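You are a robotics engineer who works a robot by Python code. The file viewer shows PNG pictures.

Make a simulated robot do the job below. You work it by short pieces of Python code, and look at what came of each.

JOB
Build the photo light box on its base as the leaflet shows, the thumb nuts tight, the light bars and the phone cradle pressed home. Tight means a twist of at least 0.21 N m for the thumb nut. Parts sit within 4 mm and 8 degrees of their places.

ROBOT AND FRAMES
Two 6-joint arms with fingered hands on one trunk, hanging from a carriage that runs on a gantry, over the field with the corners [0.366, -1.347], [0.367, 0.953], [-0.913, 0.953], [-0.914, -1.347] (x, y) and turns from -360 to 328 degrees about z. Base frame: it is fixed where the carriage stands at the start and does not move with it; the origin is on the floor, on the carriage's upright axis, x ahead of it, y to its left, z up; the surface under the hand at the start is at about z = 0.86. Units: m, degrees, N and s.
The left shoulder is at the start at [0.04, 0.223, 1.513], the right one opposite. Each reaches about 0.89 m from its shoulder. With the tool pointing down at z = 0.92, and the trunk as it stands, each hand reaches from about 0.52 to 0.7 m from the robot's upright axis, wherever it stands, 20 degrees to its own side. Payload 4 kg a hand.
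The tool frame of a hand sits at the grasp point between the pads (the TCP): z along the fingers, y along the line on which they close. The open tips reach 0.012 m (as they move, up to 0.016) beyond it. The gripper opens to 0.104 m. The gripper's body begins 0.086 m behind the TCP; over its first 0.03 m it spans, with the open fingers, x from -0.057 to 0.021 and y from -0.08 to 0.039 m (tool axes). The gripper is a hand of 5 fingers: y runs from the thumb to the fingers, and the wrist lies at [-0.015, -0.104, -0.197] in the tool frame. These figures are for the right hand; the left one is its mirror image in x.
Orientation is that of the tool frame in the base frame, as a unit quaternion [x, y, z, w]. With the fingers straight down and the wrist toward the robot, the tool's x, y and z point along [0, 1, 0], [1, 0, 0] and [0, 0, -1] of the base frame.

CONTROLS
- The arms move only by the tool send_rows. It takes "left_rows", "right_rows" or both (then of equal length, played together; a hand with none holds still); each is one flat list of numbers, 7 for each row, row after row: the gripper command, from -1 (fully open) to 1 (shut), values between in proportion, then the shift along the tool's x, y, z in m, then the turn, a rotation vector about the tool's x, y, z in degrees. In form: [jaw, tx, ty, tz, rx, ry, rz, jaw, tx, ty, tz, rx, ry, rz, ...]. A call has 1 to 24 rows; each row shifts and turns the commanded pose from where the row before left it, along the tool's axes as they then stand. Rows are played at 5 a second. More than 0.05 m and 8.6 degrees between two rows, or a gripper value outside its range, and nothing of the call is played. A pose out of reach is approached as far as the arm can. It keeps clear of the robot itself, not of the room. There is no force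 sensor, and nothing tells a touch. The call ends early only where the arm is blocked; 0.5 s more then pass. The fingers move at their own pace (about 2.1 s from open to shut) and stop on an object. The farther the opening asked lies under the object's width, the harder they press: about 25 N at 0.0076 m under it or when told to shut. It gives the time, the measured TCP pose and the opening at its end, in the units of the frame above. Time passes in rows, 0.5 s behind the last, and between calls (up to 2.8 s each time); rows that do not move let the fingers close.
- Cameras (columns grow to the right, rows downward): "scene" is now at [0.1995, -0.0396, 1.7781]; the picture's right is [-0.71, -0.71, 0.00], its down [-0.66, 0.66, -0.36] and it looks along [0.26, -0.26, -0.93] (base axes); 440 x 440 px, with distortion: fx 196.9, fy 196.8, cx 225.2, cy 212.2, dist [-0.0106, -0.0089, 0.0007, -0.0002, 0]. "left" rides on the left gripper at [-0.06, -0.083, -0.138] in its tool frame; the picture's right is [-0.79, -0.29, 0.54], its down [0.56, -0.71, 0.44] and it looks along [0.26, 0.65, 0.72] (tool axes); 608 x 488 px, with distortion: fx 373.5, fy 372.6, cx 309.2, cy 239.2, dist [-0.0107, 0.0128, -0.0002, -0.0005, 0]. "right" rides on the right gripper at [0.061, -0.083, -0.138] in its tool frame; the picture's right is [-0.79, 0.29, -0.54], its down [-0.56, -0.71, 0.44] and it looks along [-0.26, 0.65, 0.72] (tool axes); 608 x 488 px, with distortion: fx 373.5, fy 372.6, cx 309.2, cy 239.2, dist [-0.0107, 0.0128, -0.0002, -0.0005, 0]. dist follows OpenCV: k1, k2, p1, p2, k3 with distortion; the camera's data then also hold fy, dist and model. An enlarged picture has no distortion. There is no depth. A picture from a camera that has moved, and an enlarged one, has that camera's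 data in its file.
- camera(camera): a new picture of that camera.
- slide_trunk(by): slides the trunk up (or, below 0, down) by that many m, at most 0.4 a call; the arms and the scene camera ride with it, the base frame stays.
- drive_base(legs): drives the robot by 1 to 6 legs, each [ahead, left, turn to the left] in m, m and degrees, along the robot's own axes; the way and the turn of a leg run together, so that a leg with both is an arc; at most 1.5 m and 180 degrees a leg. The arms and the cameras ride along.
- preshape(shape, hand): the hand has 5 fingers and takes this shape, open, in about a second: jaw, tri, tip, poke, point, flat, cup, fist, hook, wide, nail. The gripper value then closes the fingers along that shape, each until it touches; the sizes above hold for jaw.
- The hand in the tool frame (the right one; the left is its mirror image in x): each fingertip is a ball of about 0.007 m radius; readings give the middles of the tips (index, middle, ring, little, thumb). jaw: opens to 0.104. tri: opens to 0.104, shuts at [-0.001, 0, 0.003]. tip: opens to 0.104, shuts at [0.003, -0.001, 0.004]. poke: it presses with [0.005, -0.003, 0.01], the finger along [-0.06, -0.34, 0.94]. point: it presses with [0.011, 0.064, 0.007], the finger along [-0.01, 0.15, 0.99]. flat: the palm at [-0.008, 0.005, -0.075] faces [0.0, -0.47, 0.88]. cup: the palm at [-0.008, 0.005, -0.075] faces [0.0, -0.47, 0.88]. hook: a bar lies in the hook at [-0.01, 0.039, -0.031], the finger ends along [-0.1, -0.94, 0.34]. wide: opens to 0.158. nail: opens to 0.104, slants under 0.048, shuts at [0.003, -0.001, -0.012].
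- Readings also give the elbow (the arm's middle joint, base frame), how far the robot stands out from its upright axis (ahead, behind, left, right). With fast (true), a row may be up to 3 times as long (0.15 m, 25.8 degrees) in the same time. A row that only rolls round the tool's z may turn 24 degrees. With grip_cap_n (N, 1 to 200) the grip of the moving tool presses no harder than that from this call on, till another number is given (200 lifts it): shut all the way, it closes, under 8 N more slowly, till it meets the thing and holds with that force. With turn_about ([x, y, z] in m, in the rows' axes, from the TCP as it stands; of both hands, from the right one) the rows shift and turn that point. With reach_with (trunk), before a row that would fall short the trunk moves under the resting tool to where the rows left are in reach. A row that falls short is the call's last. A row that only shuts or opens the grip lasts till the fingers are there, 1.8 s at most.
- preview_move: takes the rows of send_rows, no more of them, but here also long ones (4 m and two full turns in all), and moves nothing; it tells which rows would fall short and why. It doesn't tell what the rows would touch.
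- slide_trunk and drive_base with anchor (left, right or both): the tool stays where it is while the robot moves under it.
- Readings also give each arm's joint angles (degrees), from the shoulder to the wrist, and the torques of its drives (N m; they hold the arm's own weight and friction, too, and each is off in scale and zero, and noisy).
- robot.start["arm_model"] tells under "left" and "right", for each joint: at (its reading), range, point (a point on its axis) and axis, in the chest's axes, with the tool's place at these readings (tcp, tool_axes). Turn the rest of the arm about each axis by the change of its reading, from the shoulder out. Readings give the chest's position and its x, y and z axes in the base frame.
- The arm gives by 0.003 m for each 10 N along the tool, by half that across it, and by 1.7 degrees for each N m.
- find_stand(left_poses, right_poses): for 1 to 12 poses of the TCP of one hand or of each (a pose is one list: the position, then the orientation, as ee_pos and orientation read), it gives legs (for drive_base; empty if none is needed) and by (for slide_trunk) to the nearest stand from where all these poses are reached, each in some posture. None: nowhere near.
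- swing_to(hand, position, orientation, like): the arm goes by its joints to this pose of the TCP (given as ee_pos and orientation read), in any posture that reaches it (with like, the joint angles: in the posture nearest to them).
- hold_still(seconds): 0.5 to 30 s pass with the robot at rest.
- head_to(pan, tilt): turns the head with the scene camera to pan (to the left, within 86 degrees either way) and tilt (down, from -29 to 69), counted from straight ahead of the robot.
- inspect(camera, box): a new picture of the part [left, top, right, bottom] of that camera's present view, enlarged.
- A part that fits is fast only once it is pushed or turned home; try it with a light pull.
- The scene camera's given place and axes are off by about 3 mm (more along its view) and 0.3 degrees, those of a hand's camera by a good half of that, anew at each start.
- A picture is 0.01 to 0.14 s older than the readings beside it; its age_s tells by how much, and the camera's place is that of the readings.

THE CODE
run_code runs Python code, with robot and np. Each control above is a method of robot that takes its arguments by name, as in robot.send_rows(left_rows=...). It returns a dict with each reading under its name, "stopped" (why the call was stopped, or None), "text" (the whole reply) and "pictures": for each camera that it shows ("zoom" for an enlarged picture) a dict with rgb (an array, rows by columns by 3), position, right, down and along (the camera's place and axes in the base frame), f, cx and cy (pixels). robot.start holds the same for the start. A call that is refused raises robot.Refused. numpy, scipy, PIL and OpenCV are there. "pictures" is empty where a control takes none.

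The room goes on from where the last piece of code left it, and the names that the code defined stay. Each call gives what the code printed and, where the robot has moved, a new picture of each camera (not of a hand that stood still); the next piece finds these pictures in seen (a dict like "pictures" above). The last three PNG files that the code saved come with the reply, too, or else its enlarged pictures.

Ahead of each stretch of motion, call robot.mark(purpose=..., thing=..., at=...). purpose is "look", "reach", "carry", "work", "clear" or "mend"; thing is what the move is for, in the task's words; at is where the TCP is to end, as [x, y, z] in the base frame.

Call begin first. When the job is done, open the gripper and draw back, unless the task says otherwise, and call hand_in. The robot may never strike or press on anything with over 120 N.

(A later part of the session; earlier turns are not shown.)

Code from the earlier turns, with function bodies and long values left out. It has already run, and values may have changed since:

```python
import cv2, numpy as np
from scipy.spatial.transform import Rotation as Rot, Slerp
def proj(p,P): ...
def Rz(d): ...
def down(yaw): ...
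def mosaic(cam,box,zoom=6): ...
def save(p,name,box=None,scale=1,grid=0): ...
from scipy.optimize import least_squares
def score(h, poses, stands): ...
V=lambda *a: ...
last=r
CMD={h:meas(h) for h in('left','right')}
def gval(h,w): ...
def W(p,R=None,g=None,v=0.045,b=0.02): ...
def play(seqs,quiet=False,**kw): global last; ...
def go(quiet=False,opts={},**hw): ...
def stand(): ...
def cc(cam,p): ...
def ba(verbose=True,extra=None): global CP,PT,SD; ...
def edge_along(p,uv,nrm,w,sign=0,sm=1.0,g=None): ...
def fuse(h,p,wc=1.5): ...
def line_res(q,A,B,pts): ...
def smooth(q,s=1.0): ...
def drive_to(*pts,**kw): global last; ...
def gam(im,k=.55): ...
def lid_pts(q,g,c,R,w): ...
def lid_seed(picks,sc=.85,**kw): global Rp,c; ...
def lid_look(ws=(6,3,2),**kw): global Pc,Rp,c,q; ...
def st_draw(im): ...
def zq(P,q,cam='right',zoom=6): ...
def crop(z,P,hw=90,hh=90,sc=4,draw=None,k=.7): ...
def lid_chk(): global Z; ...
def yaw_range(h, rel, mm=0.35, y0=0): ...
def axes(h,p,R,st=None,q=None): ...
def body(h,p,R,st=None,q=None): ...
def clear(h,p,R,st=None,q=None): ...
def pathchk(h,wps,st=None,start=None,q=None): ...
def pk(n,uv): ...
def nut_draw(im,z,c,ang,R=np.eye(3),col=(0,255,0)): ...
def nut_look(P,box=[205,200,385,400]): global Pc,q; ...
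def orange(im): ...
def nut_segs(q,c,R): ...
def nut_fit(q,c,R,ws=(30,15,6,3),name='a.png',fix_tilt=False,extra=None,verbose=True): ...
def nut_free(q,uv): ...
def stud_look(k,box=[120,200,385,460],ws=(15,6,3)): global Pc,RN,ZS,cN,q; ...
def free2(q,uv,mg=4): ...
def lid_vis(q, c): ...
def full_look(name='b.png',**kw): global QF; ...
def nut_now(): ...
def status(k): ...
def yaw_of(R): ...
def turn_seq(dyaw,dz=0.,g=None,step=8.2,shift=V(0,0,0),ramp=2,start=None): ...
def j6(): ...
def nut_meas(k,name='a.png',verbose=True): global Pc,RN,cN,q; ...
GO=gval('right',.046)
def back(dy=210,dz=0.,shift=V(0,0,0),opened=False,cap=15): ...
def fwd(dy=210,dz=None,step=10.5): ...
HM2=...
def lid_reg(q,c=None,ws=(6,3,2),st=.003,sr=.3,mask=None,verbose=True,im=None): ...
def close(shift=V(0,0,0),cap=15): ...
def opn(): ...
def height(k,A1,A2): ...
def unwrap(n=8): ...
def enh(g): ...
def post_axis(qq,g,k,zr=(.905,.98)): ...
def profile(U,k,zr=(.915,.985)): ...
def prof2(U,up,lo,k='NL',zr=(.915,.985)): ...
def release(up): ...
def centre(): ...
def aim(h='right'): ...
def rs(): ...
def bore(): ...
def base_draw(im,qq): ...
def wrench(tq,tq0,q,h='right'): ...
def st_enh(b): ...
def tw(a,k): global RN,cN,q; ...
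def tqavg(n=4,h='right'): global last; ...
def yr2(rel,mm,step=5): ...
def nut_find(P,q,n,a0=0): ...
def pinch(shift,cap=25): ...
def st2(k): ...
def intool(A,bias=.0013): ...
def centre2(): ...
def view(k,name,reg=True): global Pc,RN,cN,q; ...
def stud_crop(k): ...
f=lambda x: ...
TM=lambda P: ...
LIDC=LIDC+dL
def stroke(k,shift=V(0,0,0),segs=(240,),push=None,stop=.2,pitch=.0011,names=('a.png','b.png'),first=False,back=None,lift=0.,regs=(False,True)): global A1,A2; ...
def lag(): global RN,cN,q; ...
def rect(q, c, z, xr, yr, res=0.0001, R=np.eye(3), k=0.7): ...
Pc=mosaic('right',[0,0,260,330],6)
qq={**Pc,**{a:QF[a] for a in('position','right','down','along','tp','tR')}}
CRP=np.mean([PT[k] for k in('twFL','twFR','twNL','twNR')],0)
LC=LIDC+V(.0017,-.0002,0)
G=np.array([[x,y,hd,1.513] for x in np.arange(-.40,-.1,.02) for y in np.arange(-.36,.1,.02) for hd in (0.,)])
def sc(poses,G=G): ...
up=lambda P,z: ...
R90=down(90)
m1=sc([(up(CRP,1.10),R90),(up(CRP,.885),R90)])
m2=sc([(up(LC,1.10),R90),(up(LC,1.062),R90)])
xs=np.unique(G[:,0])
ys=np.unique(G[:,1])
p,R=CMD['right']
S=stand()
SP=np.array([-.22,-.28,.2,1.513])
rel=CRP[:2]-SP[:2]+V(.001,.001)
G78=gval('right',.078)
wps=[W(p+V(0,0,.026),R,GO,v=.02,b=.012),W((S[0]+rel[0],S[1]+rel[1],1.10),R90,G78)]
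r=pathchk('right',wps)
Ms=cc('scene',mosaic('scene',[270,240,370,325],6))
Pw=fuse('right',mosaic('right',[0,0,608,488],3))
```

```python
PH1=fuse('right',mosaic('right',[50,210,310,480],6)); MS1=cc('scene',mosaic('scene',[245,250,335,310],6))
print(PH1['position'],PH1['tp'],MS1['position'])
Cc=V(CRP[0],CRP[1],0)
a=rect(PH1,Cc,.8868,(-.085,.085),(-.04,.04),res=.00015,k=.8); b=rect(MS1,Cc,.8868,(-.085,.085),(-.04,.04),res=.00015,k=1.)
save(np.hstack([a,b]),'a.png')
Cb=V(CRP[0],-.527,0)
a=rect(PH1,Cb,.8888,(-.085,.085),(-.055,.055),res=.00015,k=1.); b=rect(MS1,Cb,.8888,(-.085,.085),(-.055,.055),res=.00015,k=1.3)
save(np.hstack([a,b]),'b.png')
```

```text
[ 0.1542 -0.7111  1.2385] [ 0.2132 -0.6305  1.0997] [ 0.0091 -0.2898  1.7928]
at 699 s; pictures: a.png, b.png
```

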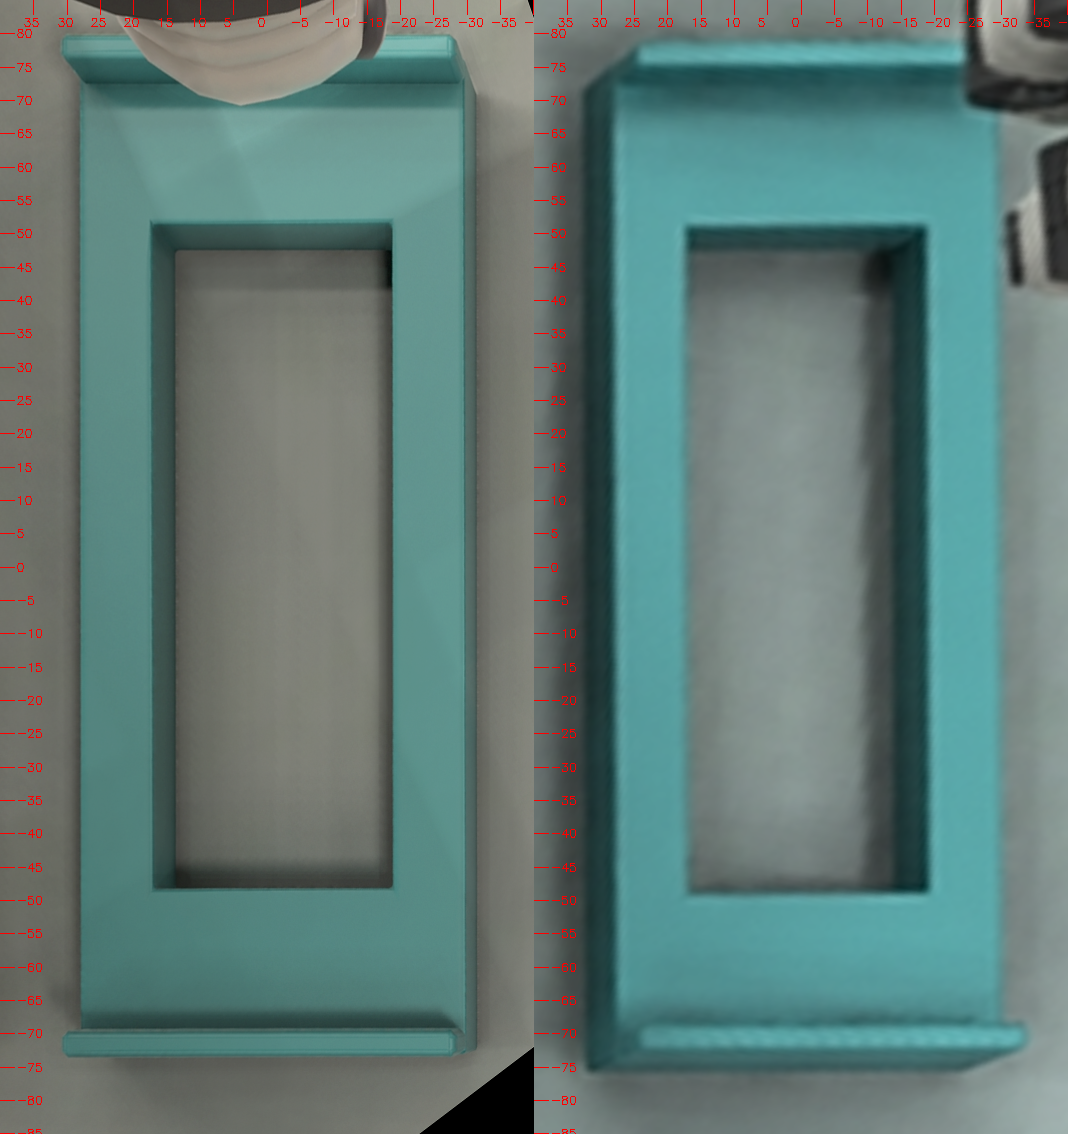

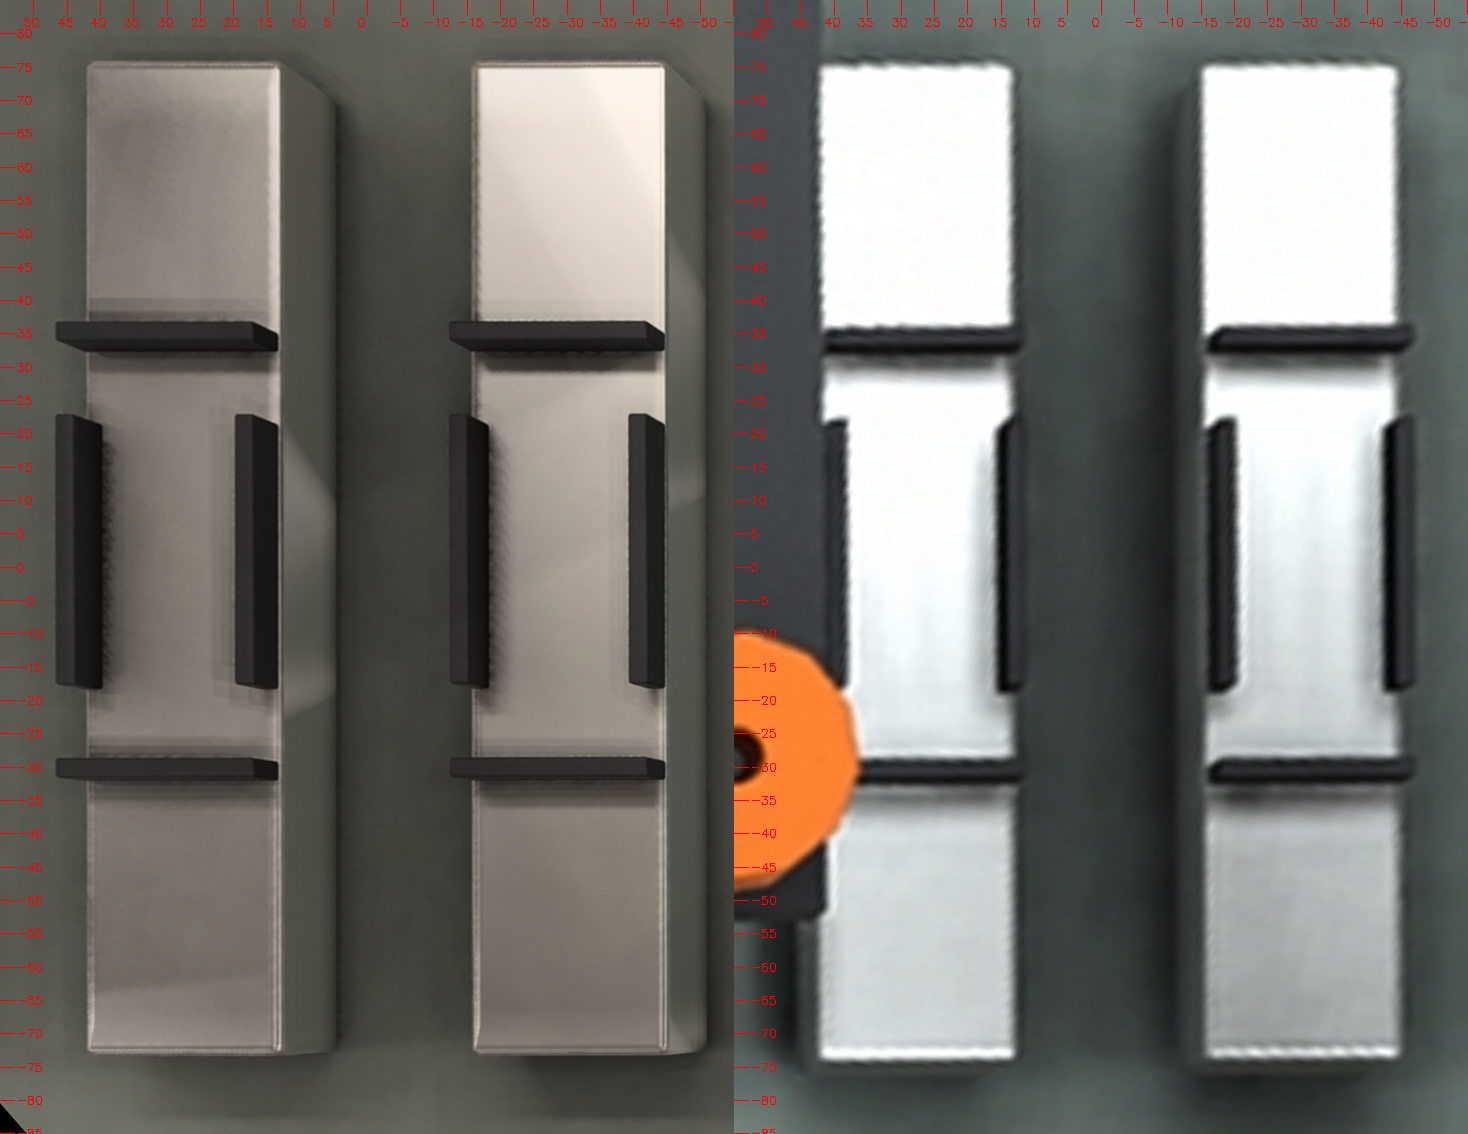

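```python
def box_edges(lo,hi,r,skip=()):
    E=[]; lo=V(*lo); hi=V(*hi)
    for a in range(3):
        b,c=[i for i in range(3) if i!=a]
        for sb in(-1,1):
            for sc_ in(-1,1):
                A=lo.copy(); B=hi.copy(); A[b]=B[b]=hi[b] if sb>0 else lo[b]; A[c]=B[c]=hi[c] if sc_>0 else lo[c]
                E.append((A,B,np.eye(3)[b]*sb,np.eye(3)[c]*sc_,r))
    return E
def hole_edges(hx,hy,z0,z1):
    E=[]; ex,ey,ez=np.eye(3)
    for z,nz in((z1,ez),(z0,-ez)):
        for s in(-1,1):
            E.append((V(-hx,s*hy,z),V(hx,s*hy,z),nz,-s*ey,0)); E.append((V(s*hx,-hy,z),V(s*hx,hy,z),nz,-s*ex,0))
    return E
mm=lambda *a:np.array(a)/1000
MOD={}
bx=[(mm(-75,-29,0),mm(75,-18,14)),(mm(-75,18,0),mm(75,29,14)),(mm(-75,-29,0),mm(-50,29,14)),(mm(50,-29,0),mm(75,29,14)),(mm(-74.5,-28.5,14),mm(-71,28.5,24)),(mm(71,-28.5,14),mm(74.5,28.5,24))]
MOD['cradle']=dict(boxes=bx,edges=box_edges(mm(-75,-29,0),mm(75,29,14),.0008)+hole_edges(.05,.018,0,.014),draw=box_edges(*bx[4],0)+box_edges(*bx[5],0))
bx=[(mm(-75,-15,0),mm(75,15,16))]+[(mm(-20,s*13.1-1.25,16),mm(20,s*13.1+1.25,23)) for s in(-1,1)]+[(mm(s*32-1.25,-14.4,16),mm(s*32+1.25,14.4,23)) for s in(-1,1)]
MOD['bar']=dict(boxes=bx,edges=box_edges(*bx[0],.0008),draw=sum([box_edges(*b,0) for b in bx[1:]],[]))
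def occl(P,cam,boxes,sh=.0004):
    d=cam-P; hit=np.zeros(len(P),bool)
    for lo,hi in boxes:
        with np.errstate(divide='ignore',invalid='ignore'):
            t1=(lo+sh-P)/d; t2=(hi-sh-P)/d
        tn=np.minimum(t1,t2).max(1); tf=np.maximum(t1,t2).min(1); hit|=(tf>np.maximum(tn,0))&(tn<1)
    return hit
def mod_vis(q,M,c,R,hand=True,step=.002,extra=None):
    cam=R.T@(q['position']-c); out=[]
    for A,B,n1,n2,r in M['edges']:
        v=cam-(A+B)/2; e=(B-A)/np.linalg.norm(B-A); vp=v-e*(v@e); vp/=np.linalg.norm(vp); f1,f2=n1@vp,n2@vp
        if max(f1,f2)<=0: continue
        if r>0:
            if min(f1,f2)>0: continue
            u=np.cross(e,vp); u*=np.sign(u@(n1+n2)); o=-r*(n1+n2)+r*u; A,B=A+o,B+o
        elif 0<min(abs(f1),abs(f2))<.04: continue
        L=np.linalg.norm(B-A); P=A+np.arange(.002,L-.0019,step)[:,None]*e
        if len(P)<2: continue
        ok=~occl(P+vp*.0009,cam,M['boxes']); Pw_=c+P@R.T; ok&=(Pw_-q['position'])@q['along']>.03; uv=proj(q,Pw_); H,W_=q['rgb'].shape[:2]
        ok&=(uv[:,0]>12)&(uv[:,0]<W_-12)&(uv[:,1]>12)&(uv[:,1]<H-12)
        if hand is True: ok&=free2(q,uv)
        elif callable(hand): ok&=hand(q,uv,Pw_)
        if extra: ok&=extra(Pw_)
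        if ok.sum()>=3: out.append((A,B,P[ok]))
    return out
def mod_draw(im,q,M,c,R,col=(255,0,0)):
    cam=R.T@(q['position']-c)
    for A,B,n1,n2,r in M['edges']+M.get('draw',[]):
        P=A+np.linspace(0,1,max(3,int(np.linalg.norm(B-A)/.0007)))[:,None]*(B-A); v=cam-P; v/=np.linalg.norm(v,axis=1)[:,None]
        P=P[~occl(P+v*.0009,cam,M['boxes'])]; Pw_=c+P@R.T; Pw_=Pw_[(Pw_-q['position'])@q['along']>.03]
        for u in proj(q,Pw_) if len(Pw_) else []: cv2.circle(im,(int(u[0]),int(u[1])),1,col,-1)
def mod_fit(qs,M,c,R,ws=(16,8,4,2),hand=True,st=.01,sr=(5,5,5),sz=None,name='a.png',scale=.75,extra=None,verbose=True,box=None,draw=None):
    qs=qs if isinstance(qs,list) else [qs]; hands=hand if isinstance(hand,list) else [hand]*len(qs); gs=[smooth(q) for q in qs]; c0,R0=c.copy(),R.copy()
    for w in ws:
        obs=[]
        for q,g,hd in zip(qs,gs,hands):
            for A,B,P in mod_vis(q,M,c,R,hd,extra=extra):
                uv=proj(q,c+P@R.T); d=uv[-1]-uv[0]; n=V(d[1],-d[0])/np.linalg.norm(d)
                obs.append((q,A,B,edge_along(q,uv,np.tile(n,(len(uv),1)),max(2,w*min(1,q['f']/2000)),0,g=g)))
        def pose(x): return c+x[:3],Rot.from_rotvec(x[3:]).as_matrix()@R
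        def f(x):
            c2,R2=pose(x); k=3 if w>6 else 1
            return np.concatenate([line_res(q,c2+R2@A,c2+R2@B,pts)*.5 for q,A,B,pts in obs]+[(c2-c0)/V(st,st,sz or st)*k,Rot.from_matrix(R2@R0.T).as_rotvec(degrees=True)/np.array(sr)*k*k])
        s=least_squares(f,np.zeros(6),x_scale=[.001]*3+[.01]*3,loss='soft_l1' if w>6 else 'cauchy',f_scale=max(.5,w/10)); c,R=pose(s.x)
    if verbose: print('fit',c,'rot',Rot.from_matrix(R).as_rotvec(degrees=True).round(2),'res',np.median(np.abs(s.fun[:-6]*2)).round(2),np.percentile(np.abs(s.fun[:-6]*2),85).round(2),[len(o[3]) for o in obs],'sd',(np.sqrt(np.diag(np.linalg.inv(s.jac.T@s.jac)))*V(1e3,1e3,1e3,57,57,57)).round(2))
    if name:
        q=qs[0]; im=gam(q['rgb'],.8); mod_draw(im,q,M,c,R)
        for o in obs:
            if o[0] is q:
                for u in o[3]: cv2.circle(im,(int(u[0]),int(u[1])),2,(0,0,255),-1)
        if draw: draw(im)
        save(im,name,scale=scale) if box is None else save(im,name,box,scale)
    return c,R
CR0,CRR=mod_fit(PH1,MOD['cradle'],V(.2135,-.6341,.8728),np.eye(3),hand=False,ws=(8,4,2),extra=lambda P:P[:,0]<.28)
B1,B1R=mod_fit(PH1,MOD['bar'],V(.2134,-.4995,.8728),np.eye(3),hand=False,ws=(8,4,2),name=None,sr=(.1,.1,3))
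B2,B2R=mod_fit(PH1,MOD['bar'],V(.2134,-.5572,.8728),np.eye(3),hand=False,ws=(8,4,2),name='b.png',sr=(.1,.1,3))
```

```text
fit [ 0.2138 -0.6339  0.8724] rot [0.58 0.25 0.11] res 0.25 0.77 [70, 69, 28, 6, 49, 49, 17, 49, 17] sd [0.05 0.06 0.23 0.15 0.22 0.05]
fit [ 0.2137 -0.4963  0.8678] rot [-0.01 -0.02  0.01] res 0.23 0.72 [74, 52, 14, 14, 7, 7] sd [0.1  0.22 0.37 0.1  0.14 0.1 ]
fit [ 0.2135 -0.5554  0.8687] rot [ 0.01 -0.04  0.07] res 0.29 0.76 [74, 52, 14, 14, 7, 7] sd [0.08 0.15 0.37 0.1  0.23 0.1 ]
at 699 s; pictures: a.png, b.png
```

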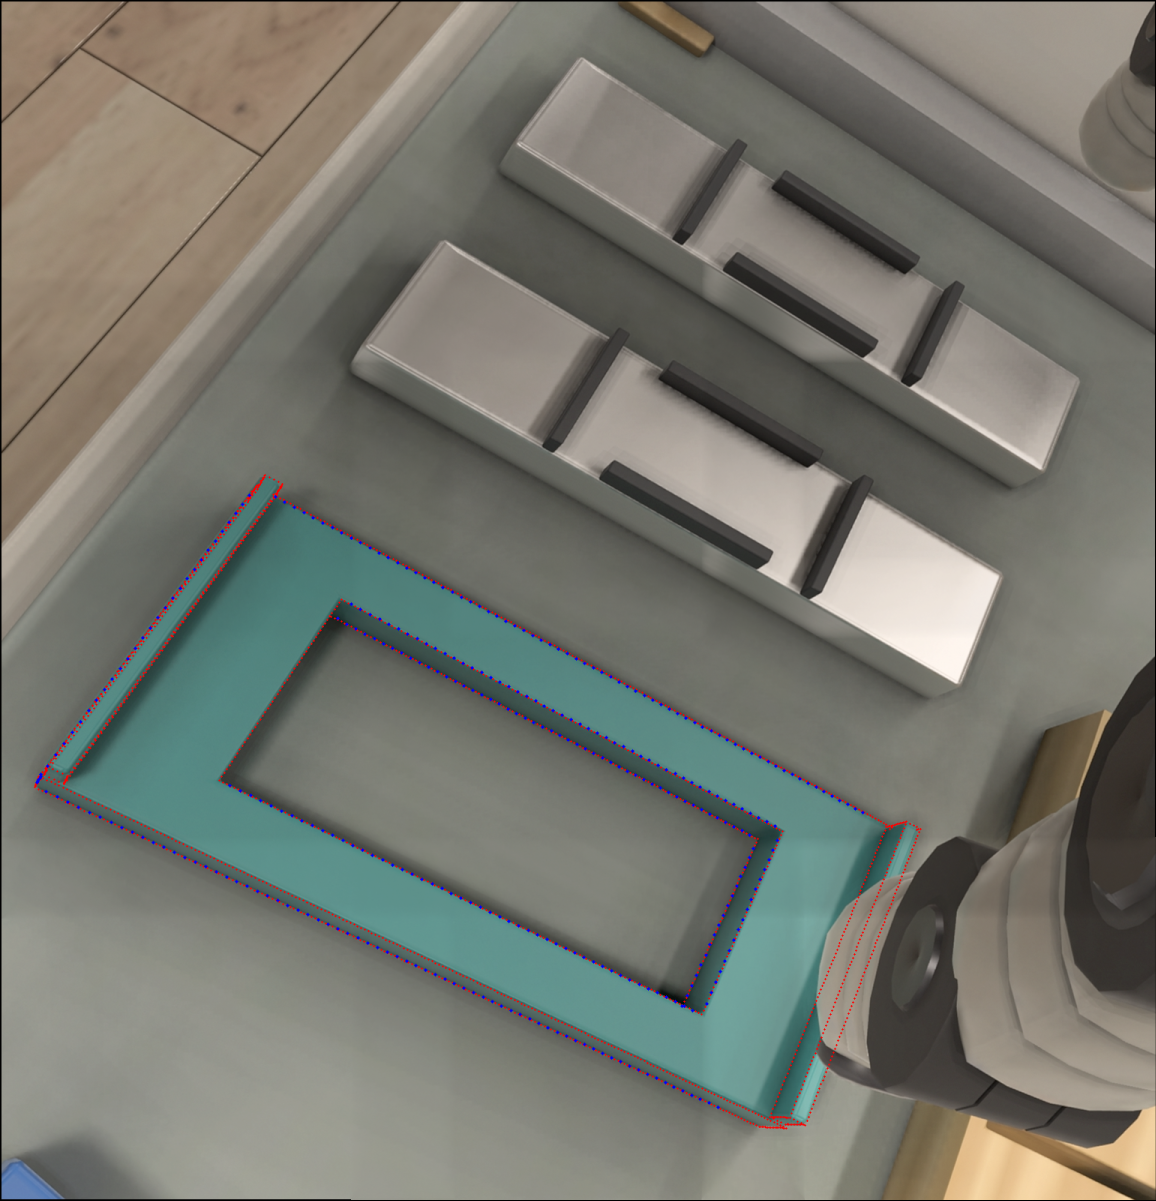

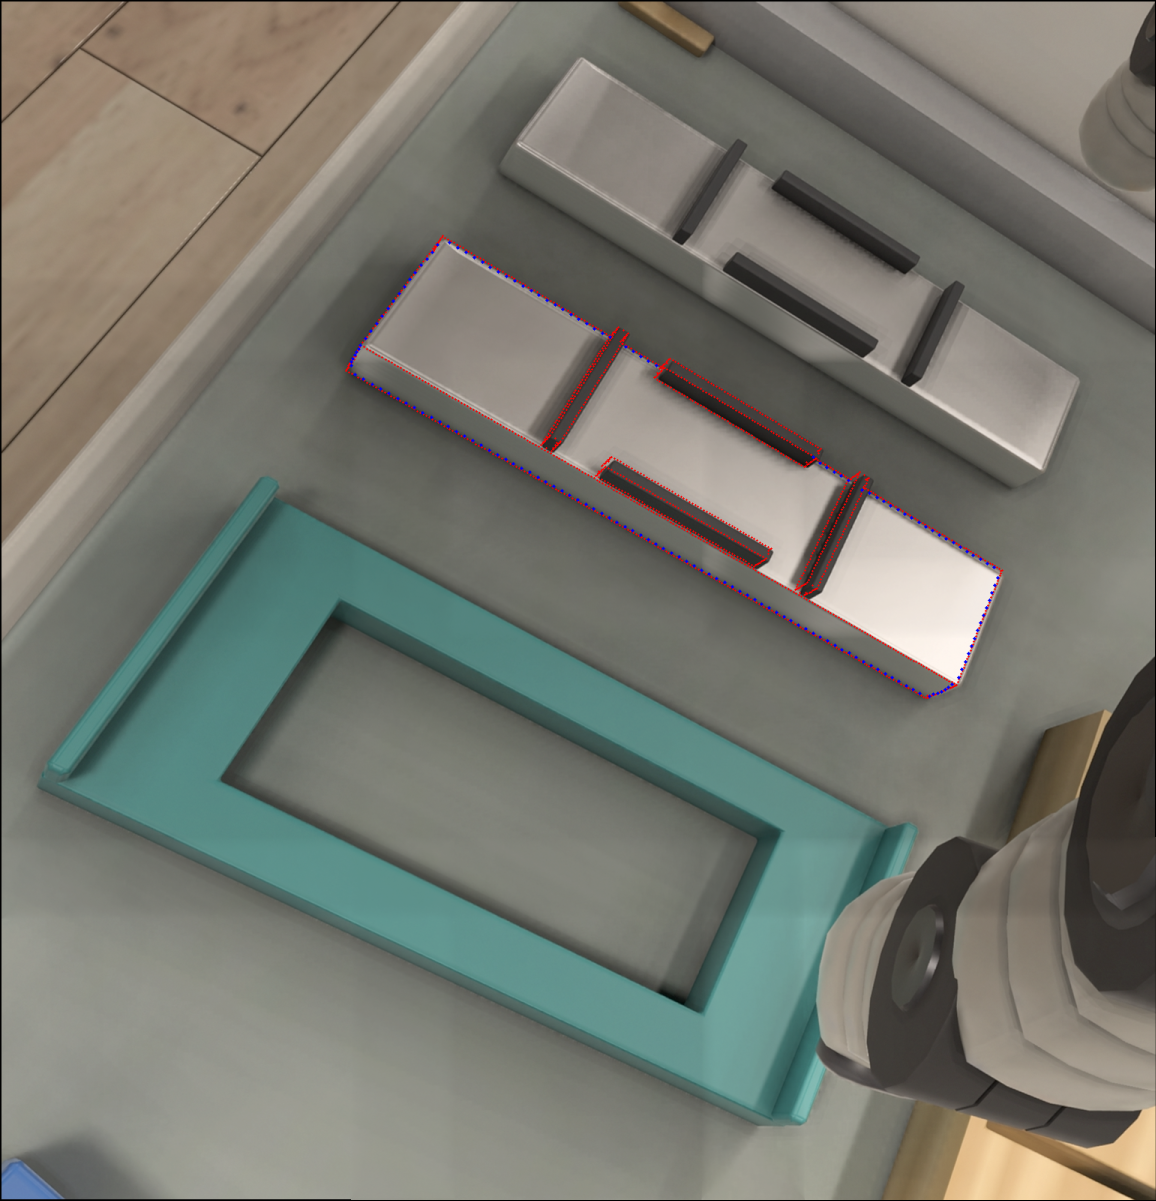

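```python
def dims_fit(qs,mk,d0,poses,ws=(8,4,2),hands=None,extra=None,prior=.003):
    gs=[smooth(q) for q in qs]; d=np.array(d0,float); X=[np.array(p,float) for p in poses]  # x,y,yaw,z0
    for w in ws:
        M=mk(d); obs=[]
        for j,x in enumerate(X):
            c,R=V(x[0],x[1],x[3]),Rz(x[2])
            for q,g,hd in zip(qs,gs,hands or [False]*len(qs)):
                for ei,e in enumerate(M['edges']):
                    for A,B,P in mod_vis(q,dict(M,edges=[e]),c,R,hd,step=.0015,extra=extra):
                        uv=proj(q,c+P@R.T); t=uv[-1]-uv[0]; n=V(t[1],-t[0])/np.linalg.norm(t)
                        obs.append((j,q,ei,edge_along(q,uv,np.tile(n,(len(uv),1)),max(2,w*min(1,q['f']/2000)),0,g=g)))
        nd=len(d)
        def f(v):
            M=mk(d+v[:nd]); r=[]
            for j,q,ei,pts in obs:
                x=X[j]+np.r_[v[nd+3*j:nd+3*j+3],0]; c,R=V(x[0],x[1],x[3]),Rz(x[2]); A,B,n1,n2,rr=M['edges'][ei]
                if rr>0:
                    cam=R.T@(q['position']-c); e=(B-A)/np.linalg.norm(B-A); vv=cam-(A+B)/2; u=np.cross(e,vv); u/=np.linalg.norm(u); u*=np.sign(u@(n1+n2)); o=-rr*(n1+n2)+rr*u; A,B=A+o,B+o
                r.append(line_res(q,c+R@A,c+R@B,pts))
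            return np.concatenate(r+[(d+v[:nd]-d0)/prior])
        s=least_squares(f,np.zeros(nd+3*len(X)),x_scale=[.001]*nd+[.001,.001,.5]*len(X),loss='cauchy',f_scale=max(.7,w/6)); d=d+s.x[:nd]
        X=[x+np.r_[s.x[nd+3*j:nd+3*j+3],0] for j,x in enumerate(X)]
    print('dims',(d*1000).round(2),[x.round(4) for x in X],'res',np.median(np.abs(s.fun)).round(2)); return d,X
def mkbar(d):
    L,W_,H=d[:3]; r=.0008
    bx=[(V(-L/2,-W_/2,0),V(L/2,W_/2,H))]+[(V(-.02,s*.0131-.00125,H),V(.02,s*.0131+.00125,H+.007)) for s in(-1,1)]+[(V(s*.032-.00125,-.0144,H),V(s*.032+.00125,.0144,H+.007)) for s in(-1,1)]
    return dict(boxes=bx,edges=box_edges(*bx[0],r),draw=sum([box_edges(*b,0) for b in bx[1:]],[]))
dB,XB=dims_fit([PH1],mkbar,[.149,.0295,.0155],[[.2134,-.4995,0,.8728],[.2134,-.5572,0,.8728]])
dB2,XB2=dims_fit([MS1],mkbar,[.149,.0295,.0155],[[.2134,-.5572,0,.8728]])
u=proj(PH1,V(.139,-.572,.88)); a=cv2.resize(gam(PH1['rgb'],.8)[int(u[1])-60:int(u[1])+60,int(u[0])-60:int(u[0])+60],None,fx=5,fy=5,interpolation=cv2.INTER_CUBIC)
u=proj(PH1,V(.139,-.663,.885)); b=cv2.resize(gam(PH1['rgb'],.8)[int(u[1])-60:int(u[1])+60,int(u[0])-40:int(u[0])+80],None,fx=5,fy=5,interpolation=cv2.INTER_CUBIC)
save(np.hstack([a,b]),'a.png')
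```

```text
dims [148.83  30.09  14.78] [array([ 0.213 , -0.4989,  0.0381,  0.8728]), array([ 0.2131, -0.5569,  0.0898,  0.8728])] res 0.25
dims [147.29  25.01  14.88] [array([ 0.2141, -0.5594,  0.2271,  0.8728])] res 0.24
at 699 s; pictures: a.png
```

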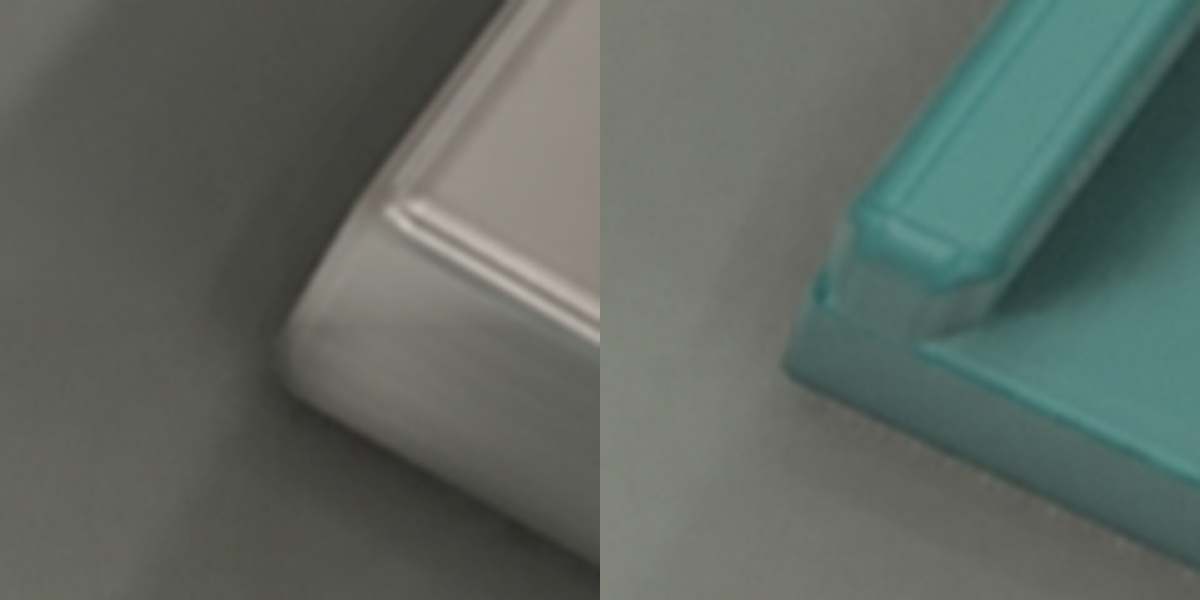

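```python
bx=[(mm(-74.4,-28.9,0),mm(74.4,-18,14)),(mm(-74.4,18,0),mm(74.4,28.9,14)),(mm(-74.4,-28.9,0),mm(-50,28.9,14)),(mm(50,-28.9,0),mm(74.4,28.9,14)),(mm(-74.4,-28.9,14),mm(-70.5,28.9,24)),(mm(70.5,-28.9,14),mm(74.4,28.9,24))]
MOD['cradle']=dict(boxes=bx,edges=box_edges(mm(-74.4,-28.9,0),mm(74.4,28.9,14),0)+hole_edges(.05,.018,0,.014),draw=box_edges(*bx[4],0)+box_edges(*bx[5],0))
MOD['bar']=mkbar([.1488,.030,.0149])
CR0,CRR=mod_fit(PH1,MOD['cradle'],CR0,CRR,hand=False,ws=(4,2),extra=lambda P:P[:,0]<.28,name=None,sr=(.2,.2,3))
PC=V(-.0013,-.001,0)
G74=gval('right',.074)
Pk=V(CR0[0],CR0[1],.8856)-R90@PC
wps=[W(Pk+V(0,0,.035),down(90.1),G74)]
r=pathchk('right',wps); print(r); assert r[1][0][0]>.02 and r[2]>.3
go(right=wps)
Pw=fuse('right',mosaic('right',[0,60,400,488],4)); save(gam(Pw['rgb'],.8),'b.png',scale=.75)
c1,R1=mod_fit(Pw,MOD['cradle'],CR0,CRR,sr=(.3,.3,2),sz=.001,hand=lambda q,uv,P:free2(q,uv)&(P[:,0]<CR0[0]-.012))
print(Pw['tp'],Rot.from_matrix(Pw['tR']@R90.T).as_rotvec(degrees=True))
```

```text
fit [ 0.2136 -0.634   0.8725] rot [ 0.02 -0.6  -0.02] res 0.54 1.24 [70, 70, 69, 6, 49, 49, 17, 49, 17] sd [0.11 0.07 0.31 0.2  0.31 0.06]
(7, ((0.103, 'thumb', 'rack'), array([ 0.212, -0.633,  0.921])), 0.85)
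["right joints allow a turn about the tool's z of: [260.0, -70.0]"]
right t 701.2 p [ 0.2122 -0.6337  0.9209] err mm [-0.1 -0.7  0.3] deg [-0.   0.2 -0.1] open 0.0734 q [16.0, 22.3, 0.0, 66.3, 58.0, -90.4, -100.4] tq [8.7, 5.16, -0.61, 6.23, -0.07, -0.07, 0.08]
fit [ 0.2142 -0.6341  0.8723] rot [ 0.49 -0.56 -0.06] res 0.41 1.02 [30, 30, 29, 6, 18, 17, 17, 18] sd [0.1  0.16 0.33 0.24 0.29 0.14]
[ 0.212  -0.6331  0.9206] [-0.0102  0.1132  0.065 ]
at 701 s; pictures: scene, right, b.png, a.png
```

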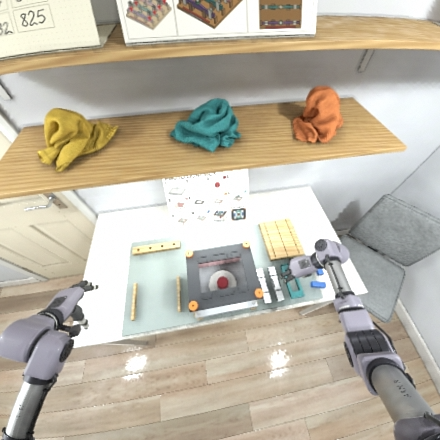

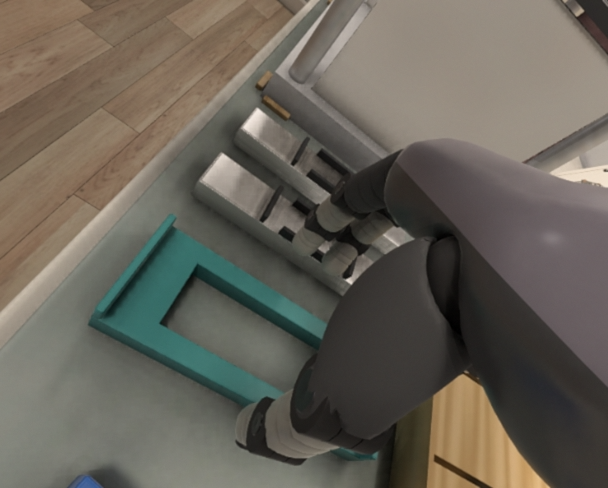

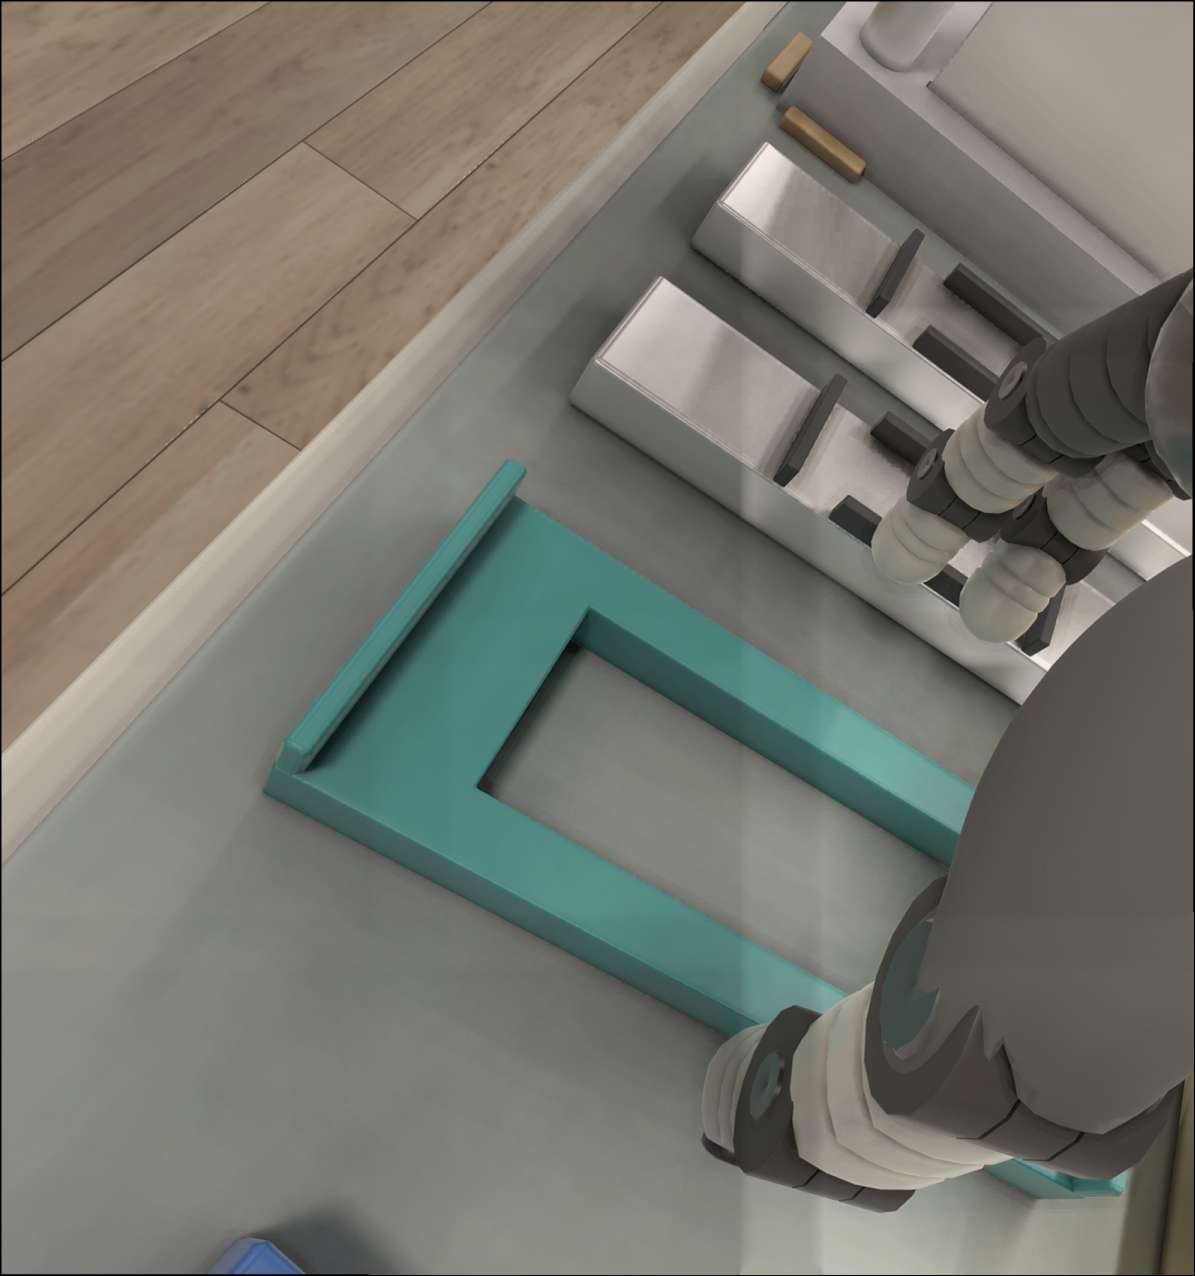

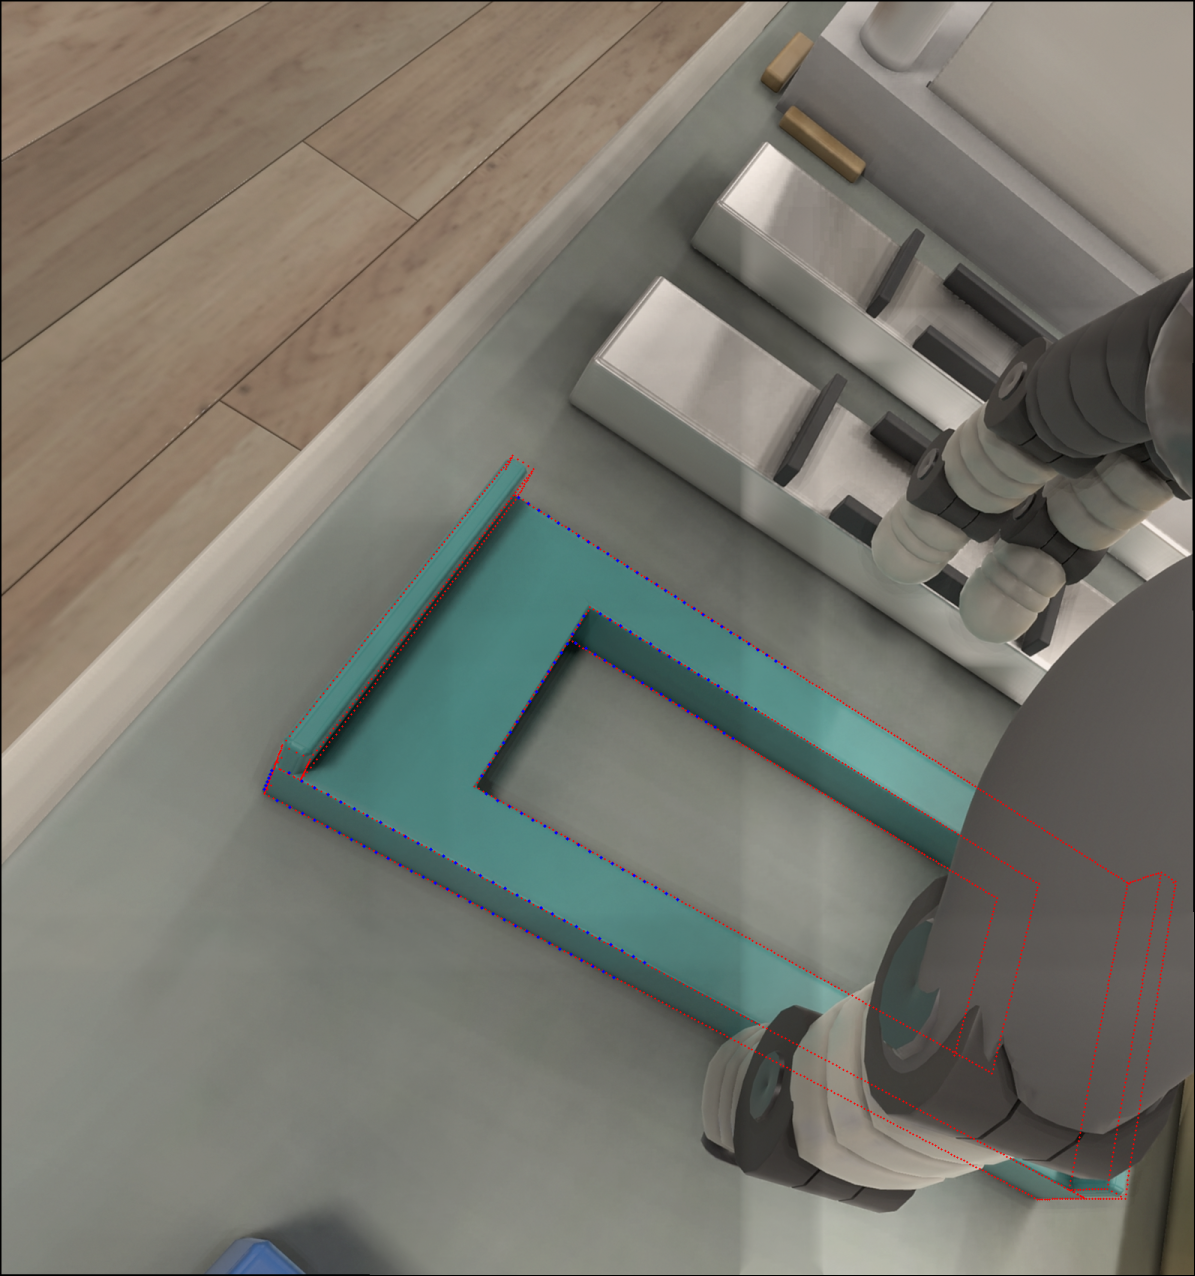

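```python
def mkcr(d):
    L,W_,H,hx,hy=d[:5]; L/=2; W_/=2
    bx=[(V(-L,-W_,0),V(L,-hy,H)),(V(-L,hy,0),V(L,W_,H)),(V(-L,-W_,0),V(-hx,W_,H)),(V(hx,-W_,0),V(L,W_,H)),(V(-L,-W_,H),V(-L+.004,W_,H+.01)),(V(L-.004,-W_,H),V(L,W_,H+.01))]
    return dict(boxes=bx,edges=box_edges(V(-L,-W_,0),V(L,W_,H),0)+hole_edges(hx,hy,0,H),draw=box_edges(*bx[4],0)+box_edges(*bx[5],0))
PH2=Pw
hm=lambda q,uv,P:free2(q,uv)&(P[:,0]<CR0[0]-.005)
dC,XC=dims_fit([PH1],mkcr,[.1488,.0578,.014,.05,.018],[[.2138,-.634,0,.8728]],ws=(4,2),extra=lambda P:P[:,0]<.28,prior=.001)
dC2,XC2=dims_fit([PH2],mkcr,dC,[[.2142,-.6341,0,.8728]],ws=(4,2),hands=[hm],prior=.0002)
MOD['cradle']=mkcr(dC2)
c1,R1=mod_fit(Pw,MOD['cradle'],V(XC2[0][0],XC2[0][1],.8728),Rz(XC2[0][2]),hand=hm,name=None,ws=(4,2))
p,R=CMD['right']; d=V(XC2[0][0],XC2[0][1],.8856)-(Pw['tp']+Pw['tR']@PC); print(d)
go(right=[W(p+d,Rz(XC2[0][2]-.065)@R,G74,v=.015)])
Pw=fuse('right',mosaic('right',[0,60,400,488],4))
c1,R1=mod_fit(Pw,MOD['cradle'],c1,R1,hand=lambda q,uv,P:free2(q,uv)&(P[:,0]<CR0[0]-.02),ws=(8,4,2),sr=(.3,.3,2),sz=.001)
print((Pw['tp']+Pw['tR']@PC-c1)*1000)
```

```text
dims [148.88  57.57  14.02  50.16  18.1 ] [array([ 0.2134, -0.6341,  0.0929,  0.8728])] res 0.26
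dims [148.9   57.69  13.71  49.75  18.12] [array([ 0.2138, -0.6344,  0.0984,  0.8728])] res 0.15
fit [ 0.2138 -0.6343  0.8727] rot [0.03 0.09 0.16] res 0.24 0.49 [34, 34, 29, 5, 21, 17, 17, 20] sd [0.14 0.18 0.42 0.16 0.49 0.19]
[ 0.0005 -0.0003 -0.035 ]
["right joints allow a turn about the tool's z of: [260.0, -30.0]"]
right t 703.0 p [ 0.2113 -0.6334  0.885 ] err mm [-1.5 -0.1 -0.6] deg [-0.   0.1 -0.1] open 0.0733 q [19.9, 20.1, 0.0, 54.2, 55.6, -85.9, -107.5] tq [9.16, 4.64, -0.01, 5.96, 0.08, -0.37, 0.02]
fit [ 0.214  -0.6345  0.8729] rot [0.12 0.09 0.23] res 0.24 0.52 [26, 26, 24, 5, 14, 17, 13, 14] sd [0.08 0.15 0.28 0.14 0.24 0.13]
[-0.4221  0.6512 12.5853]
at 703 s; pictures: scene, right, a.png
```

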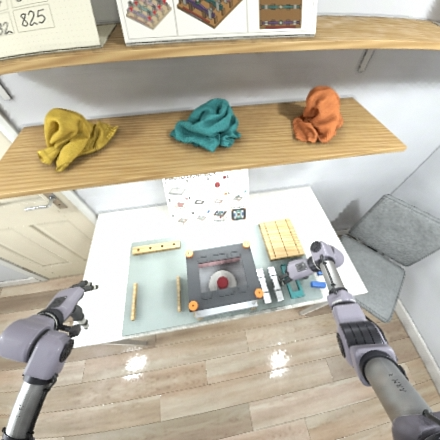

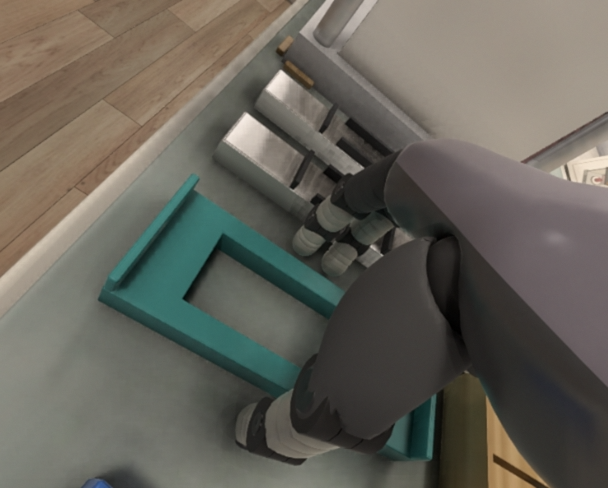

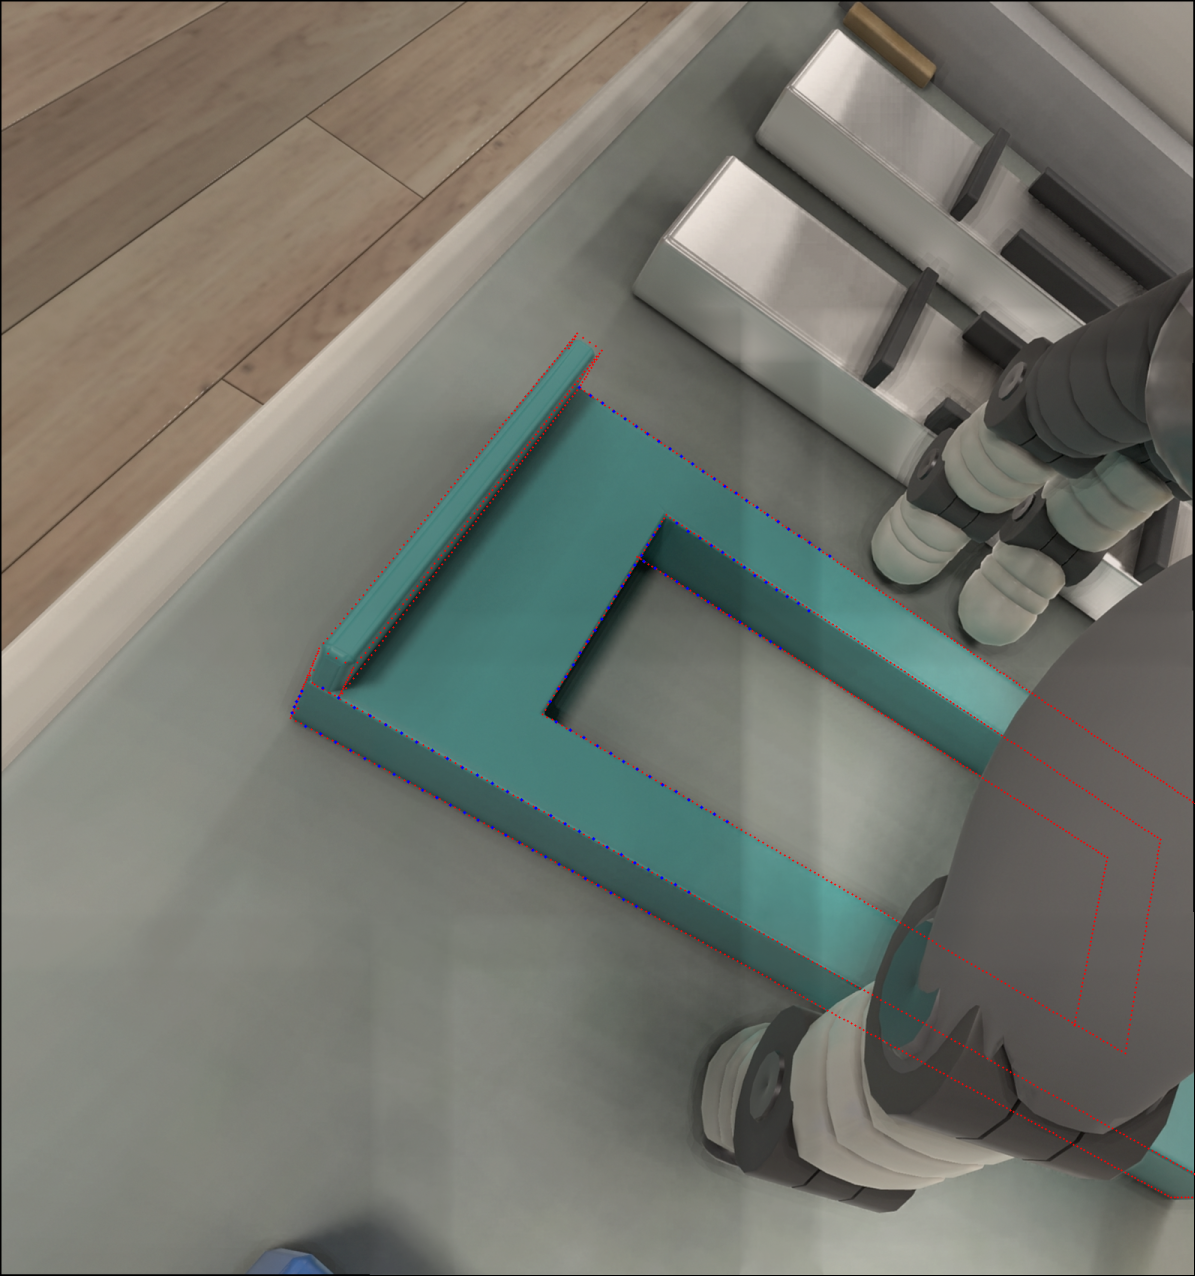

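```python
p,R=CMD['right']
play({'right':[(p,R,gval('right',.068)),(p,R,gval('right',.062)),(p,R,1.),(p,R,1.)]},grip_cap_n=25); print(np.array(last['right_fingertips'])[[0,1,4]])
Pw=fuse('right',mosaic('right',[60,140,450,480],4))
c1,R1=mod_fit(Pw,MOD['cradle'],c1,R1,hand=lambda q,uv,P:free2(q,uv)&(P[:,0]<CR0[0]-.02),ws=(12,8,4,2),sr=(1,1,2),sz=.001)
print((Pw['tp']+Pw['tR']@PC-c1)*1000); print(HM2.reshape(-1,2).tolist())
```

```text
["right joints allow a turn about the tool's z of: [260.0, -30.0]"]
right t 704.9 p [ 0.2113 -0.6334  0.8848] err mm [-1.5 -0.1 -0.8] deg [-0.1  0.1 -0.1] open 0.0503 q [19.9, 20.1, 0.0, 54.2, 55.6, -85.9, -107.5] tq [9.71, 5.11, -0.16, 5.52, 0.04, -0.33, -0.01]
[[ 0.0094  0.0342  0.0045]
 [-0.01    0.0342  0.0038]
 [-0.0002 -0.0339  0.0033]]
fit [ 0.2139 -0.6347  0.8751] rot [ 2.55 -0.88 -0.74] res 0.43 1.52 [27, 27, 24, 5, 14, 17, 13, 14] sd [0.16 0.37 0.61 0.24 0.61 0.35]
[-0.2747  0.8411 10.2295]
[[255.0, 345.0], [258.0, 300.0], [275.0, 275.0], [283.0, 250.0], [300.0, 215.0], [325.0, 180.0], [385.0, 145.0], [410.0, 133.0], [450.0, 136.0], [530.0, 163.0], [612.0, 178.0], [612.0, 495.0], [540.0, 495.0], [490.0, 420.0], [465.0, 385.0], [440.0, 385.0], [395.0, 450.0], [350.0, 452.0], [295.0, 440.0], [250.0, 420.0], [242.0, 375.0]]
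at 705 s; pictures: scene, right, a.png
```

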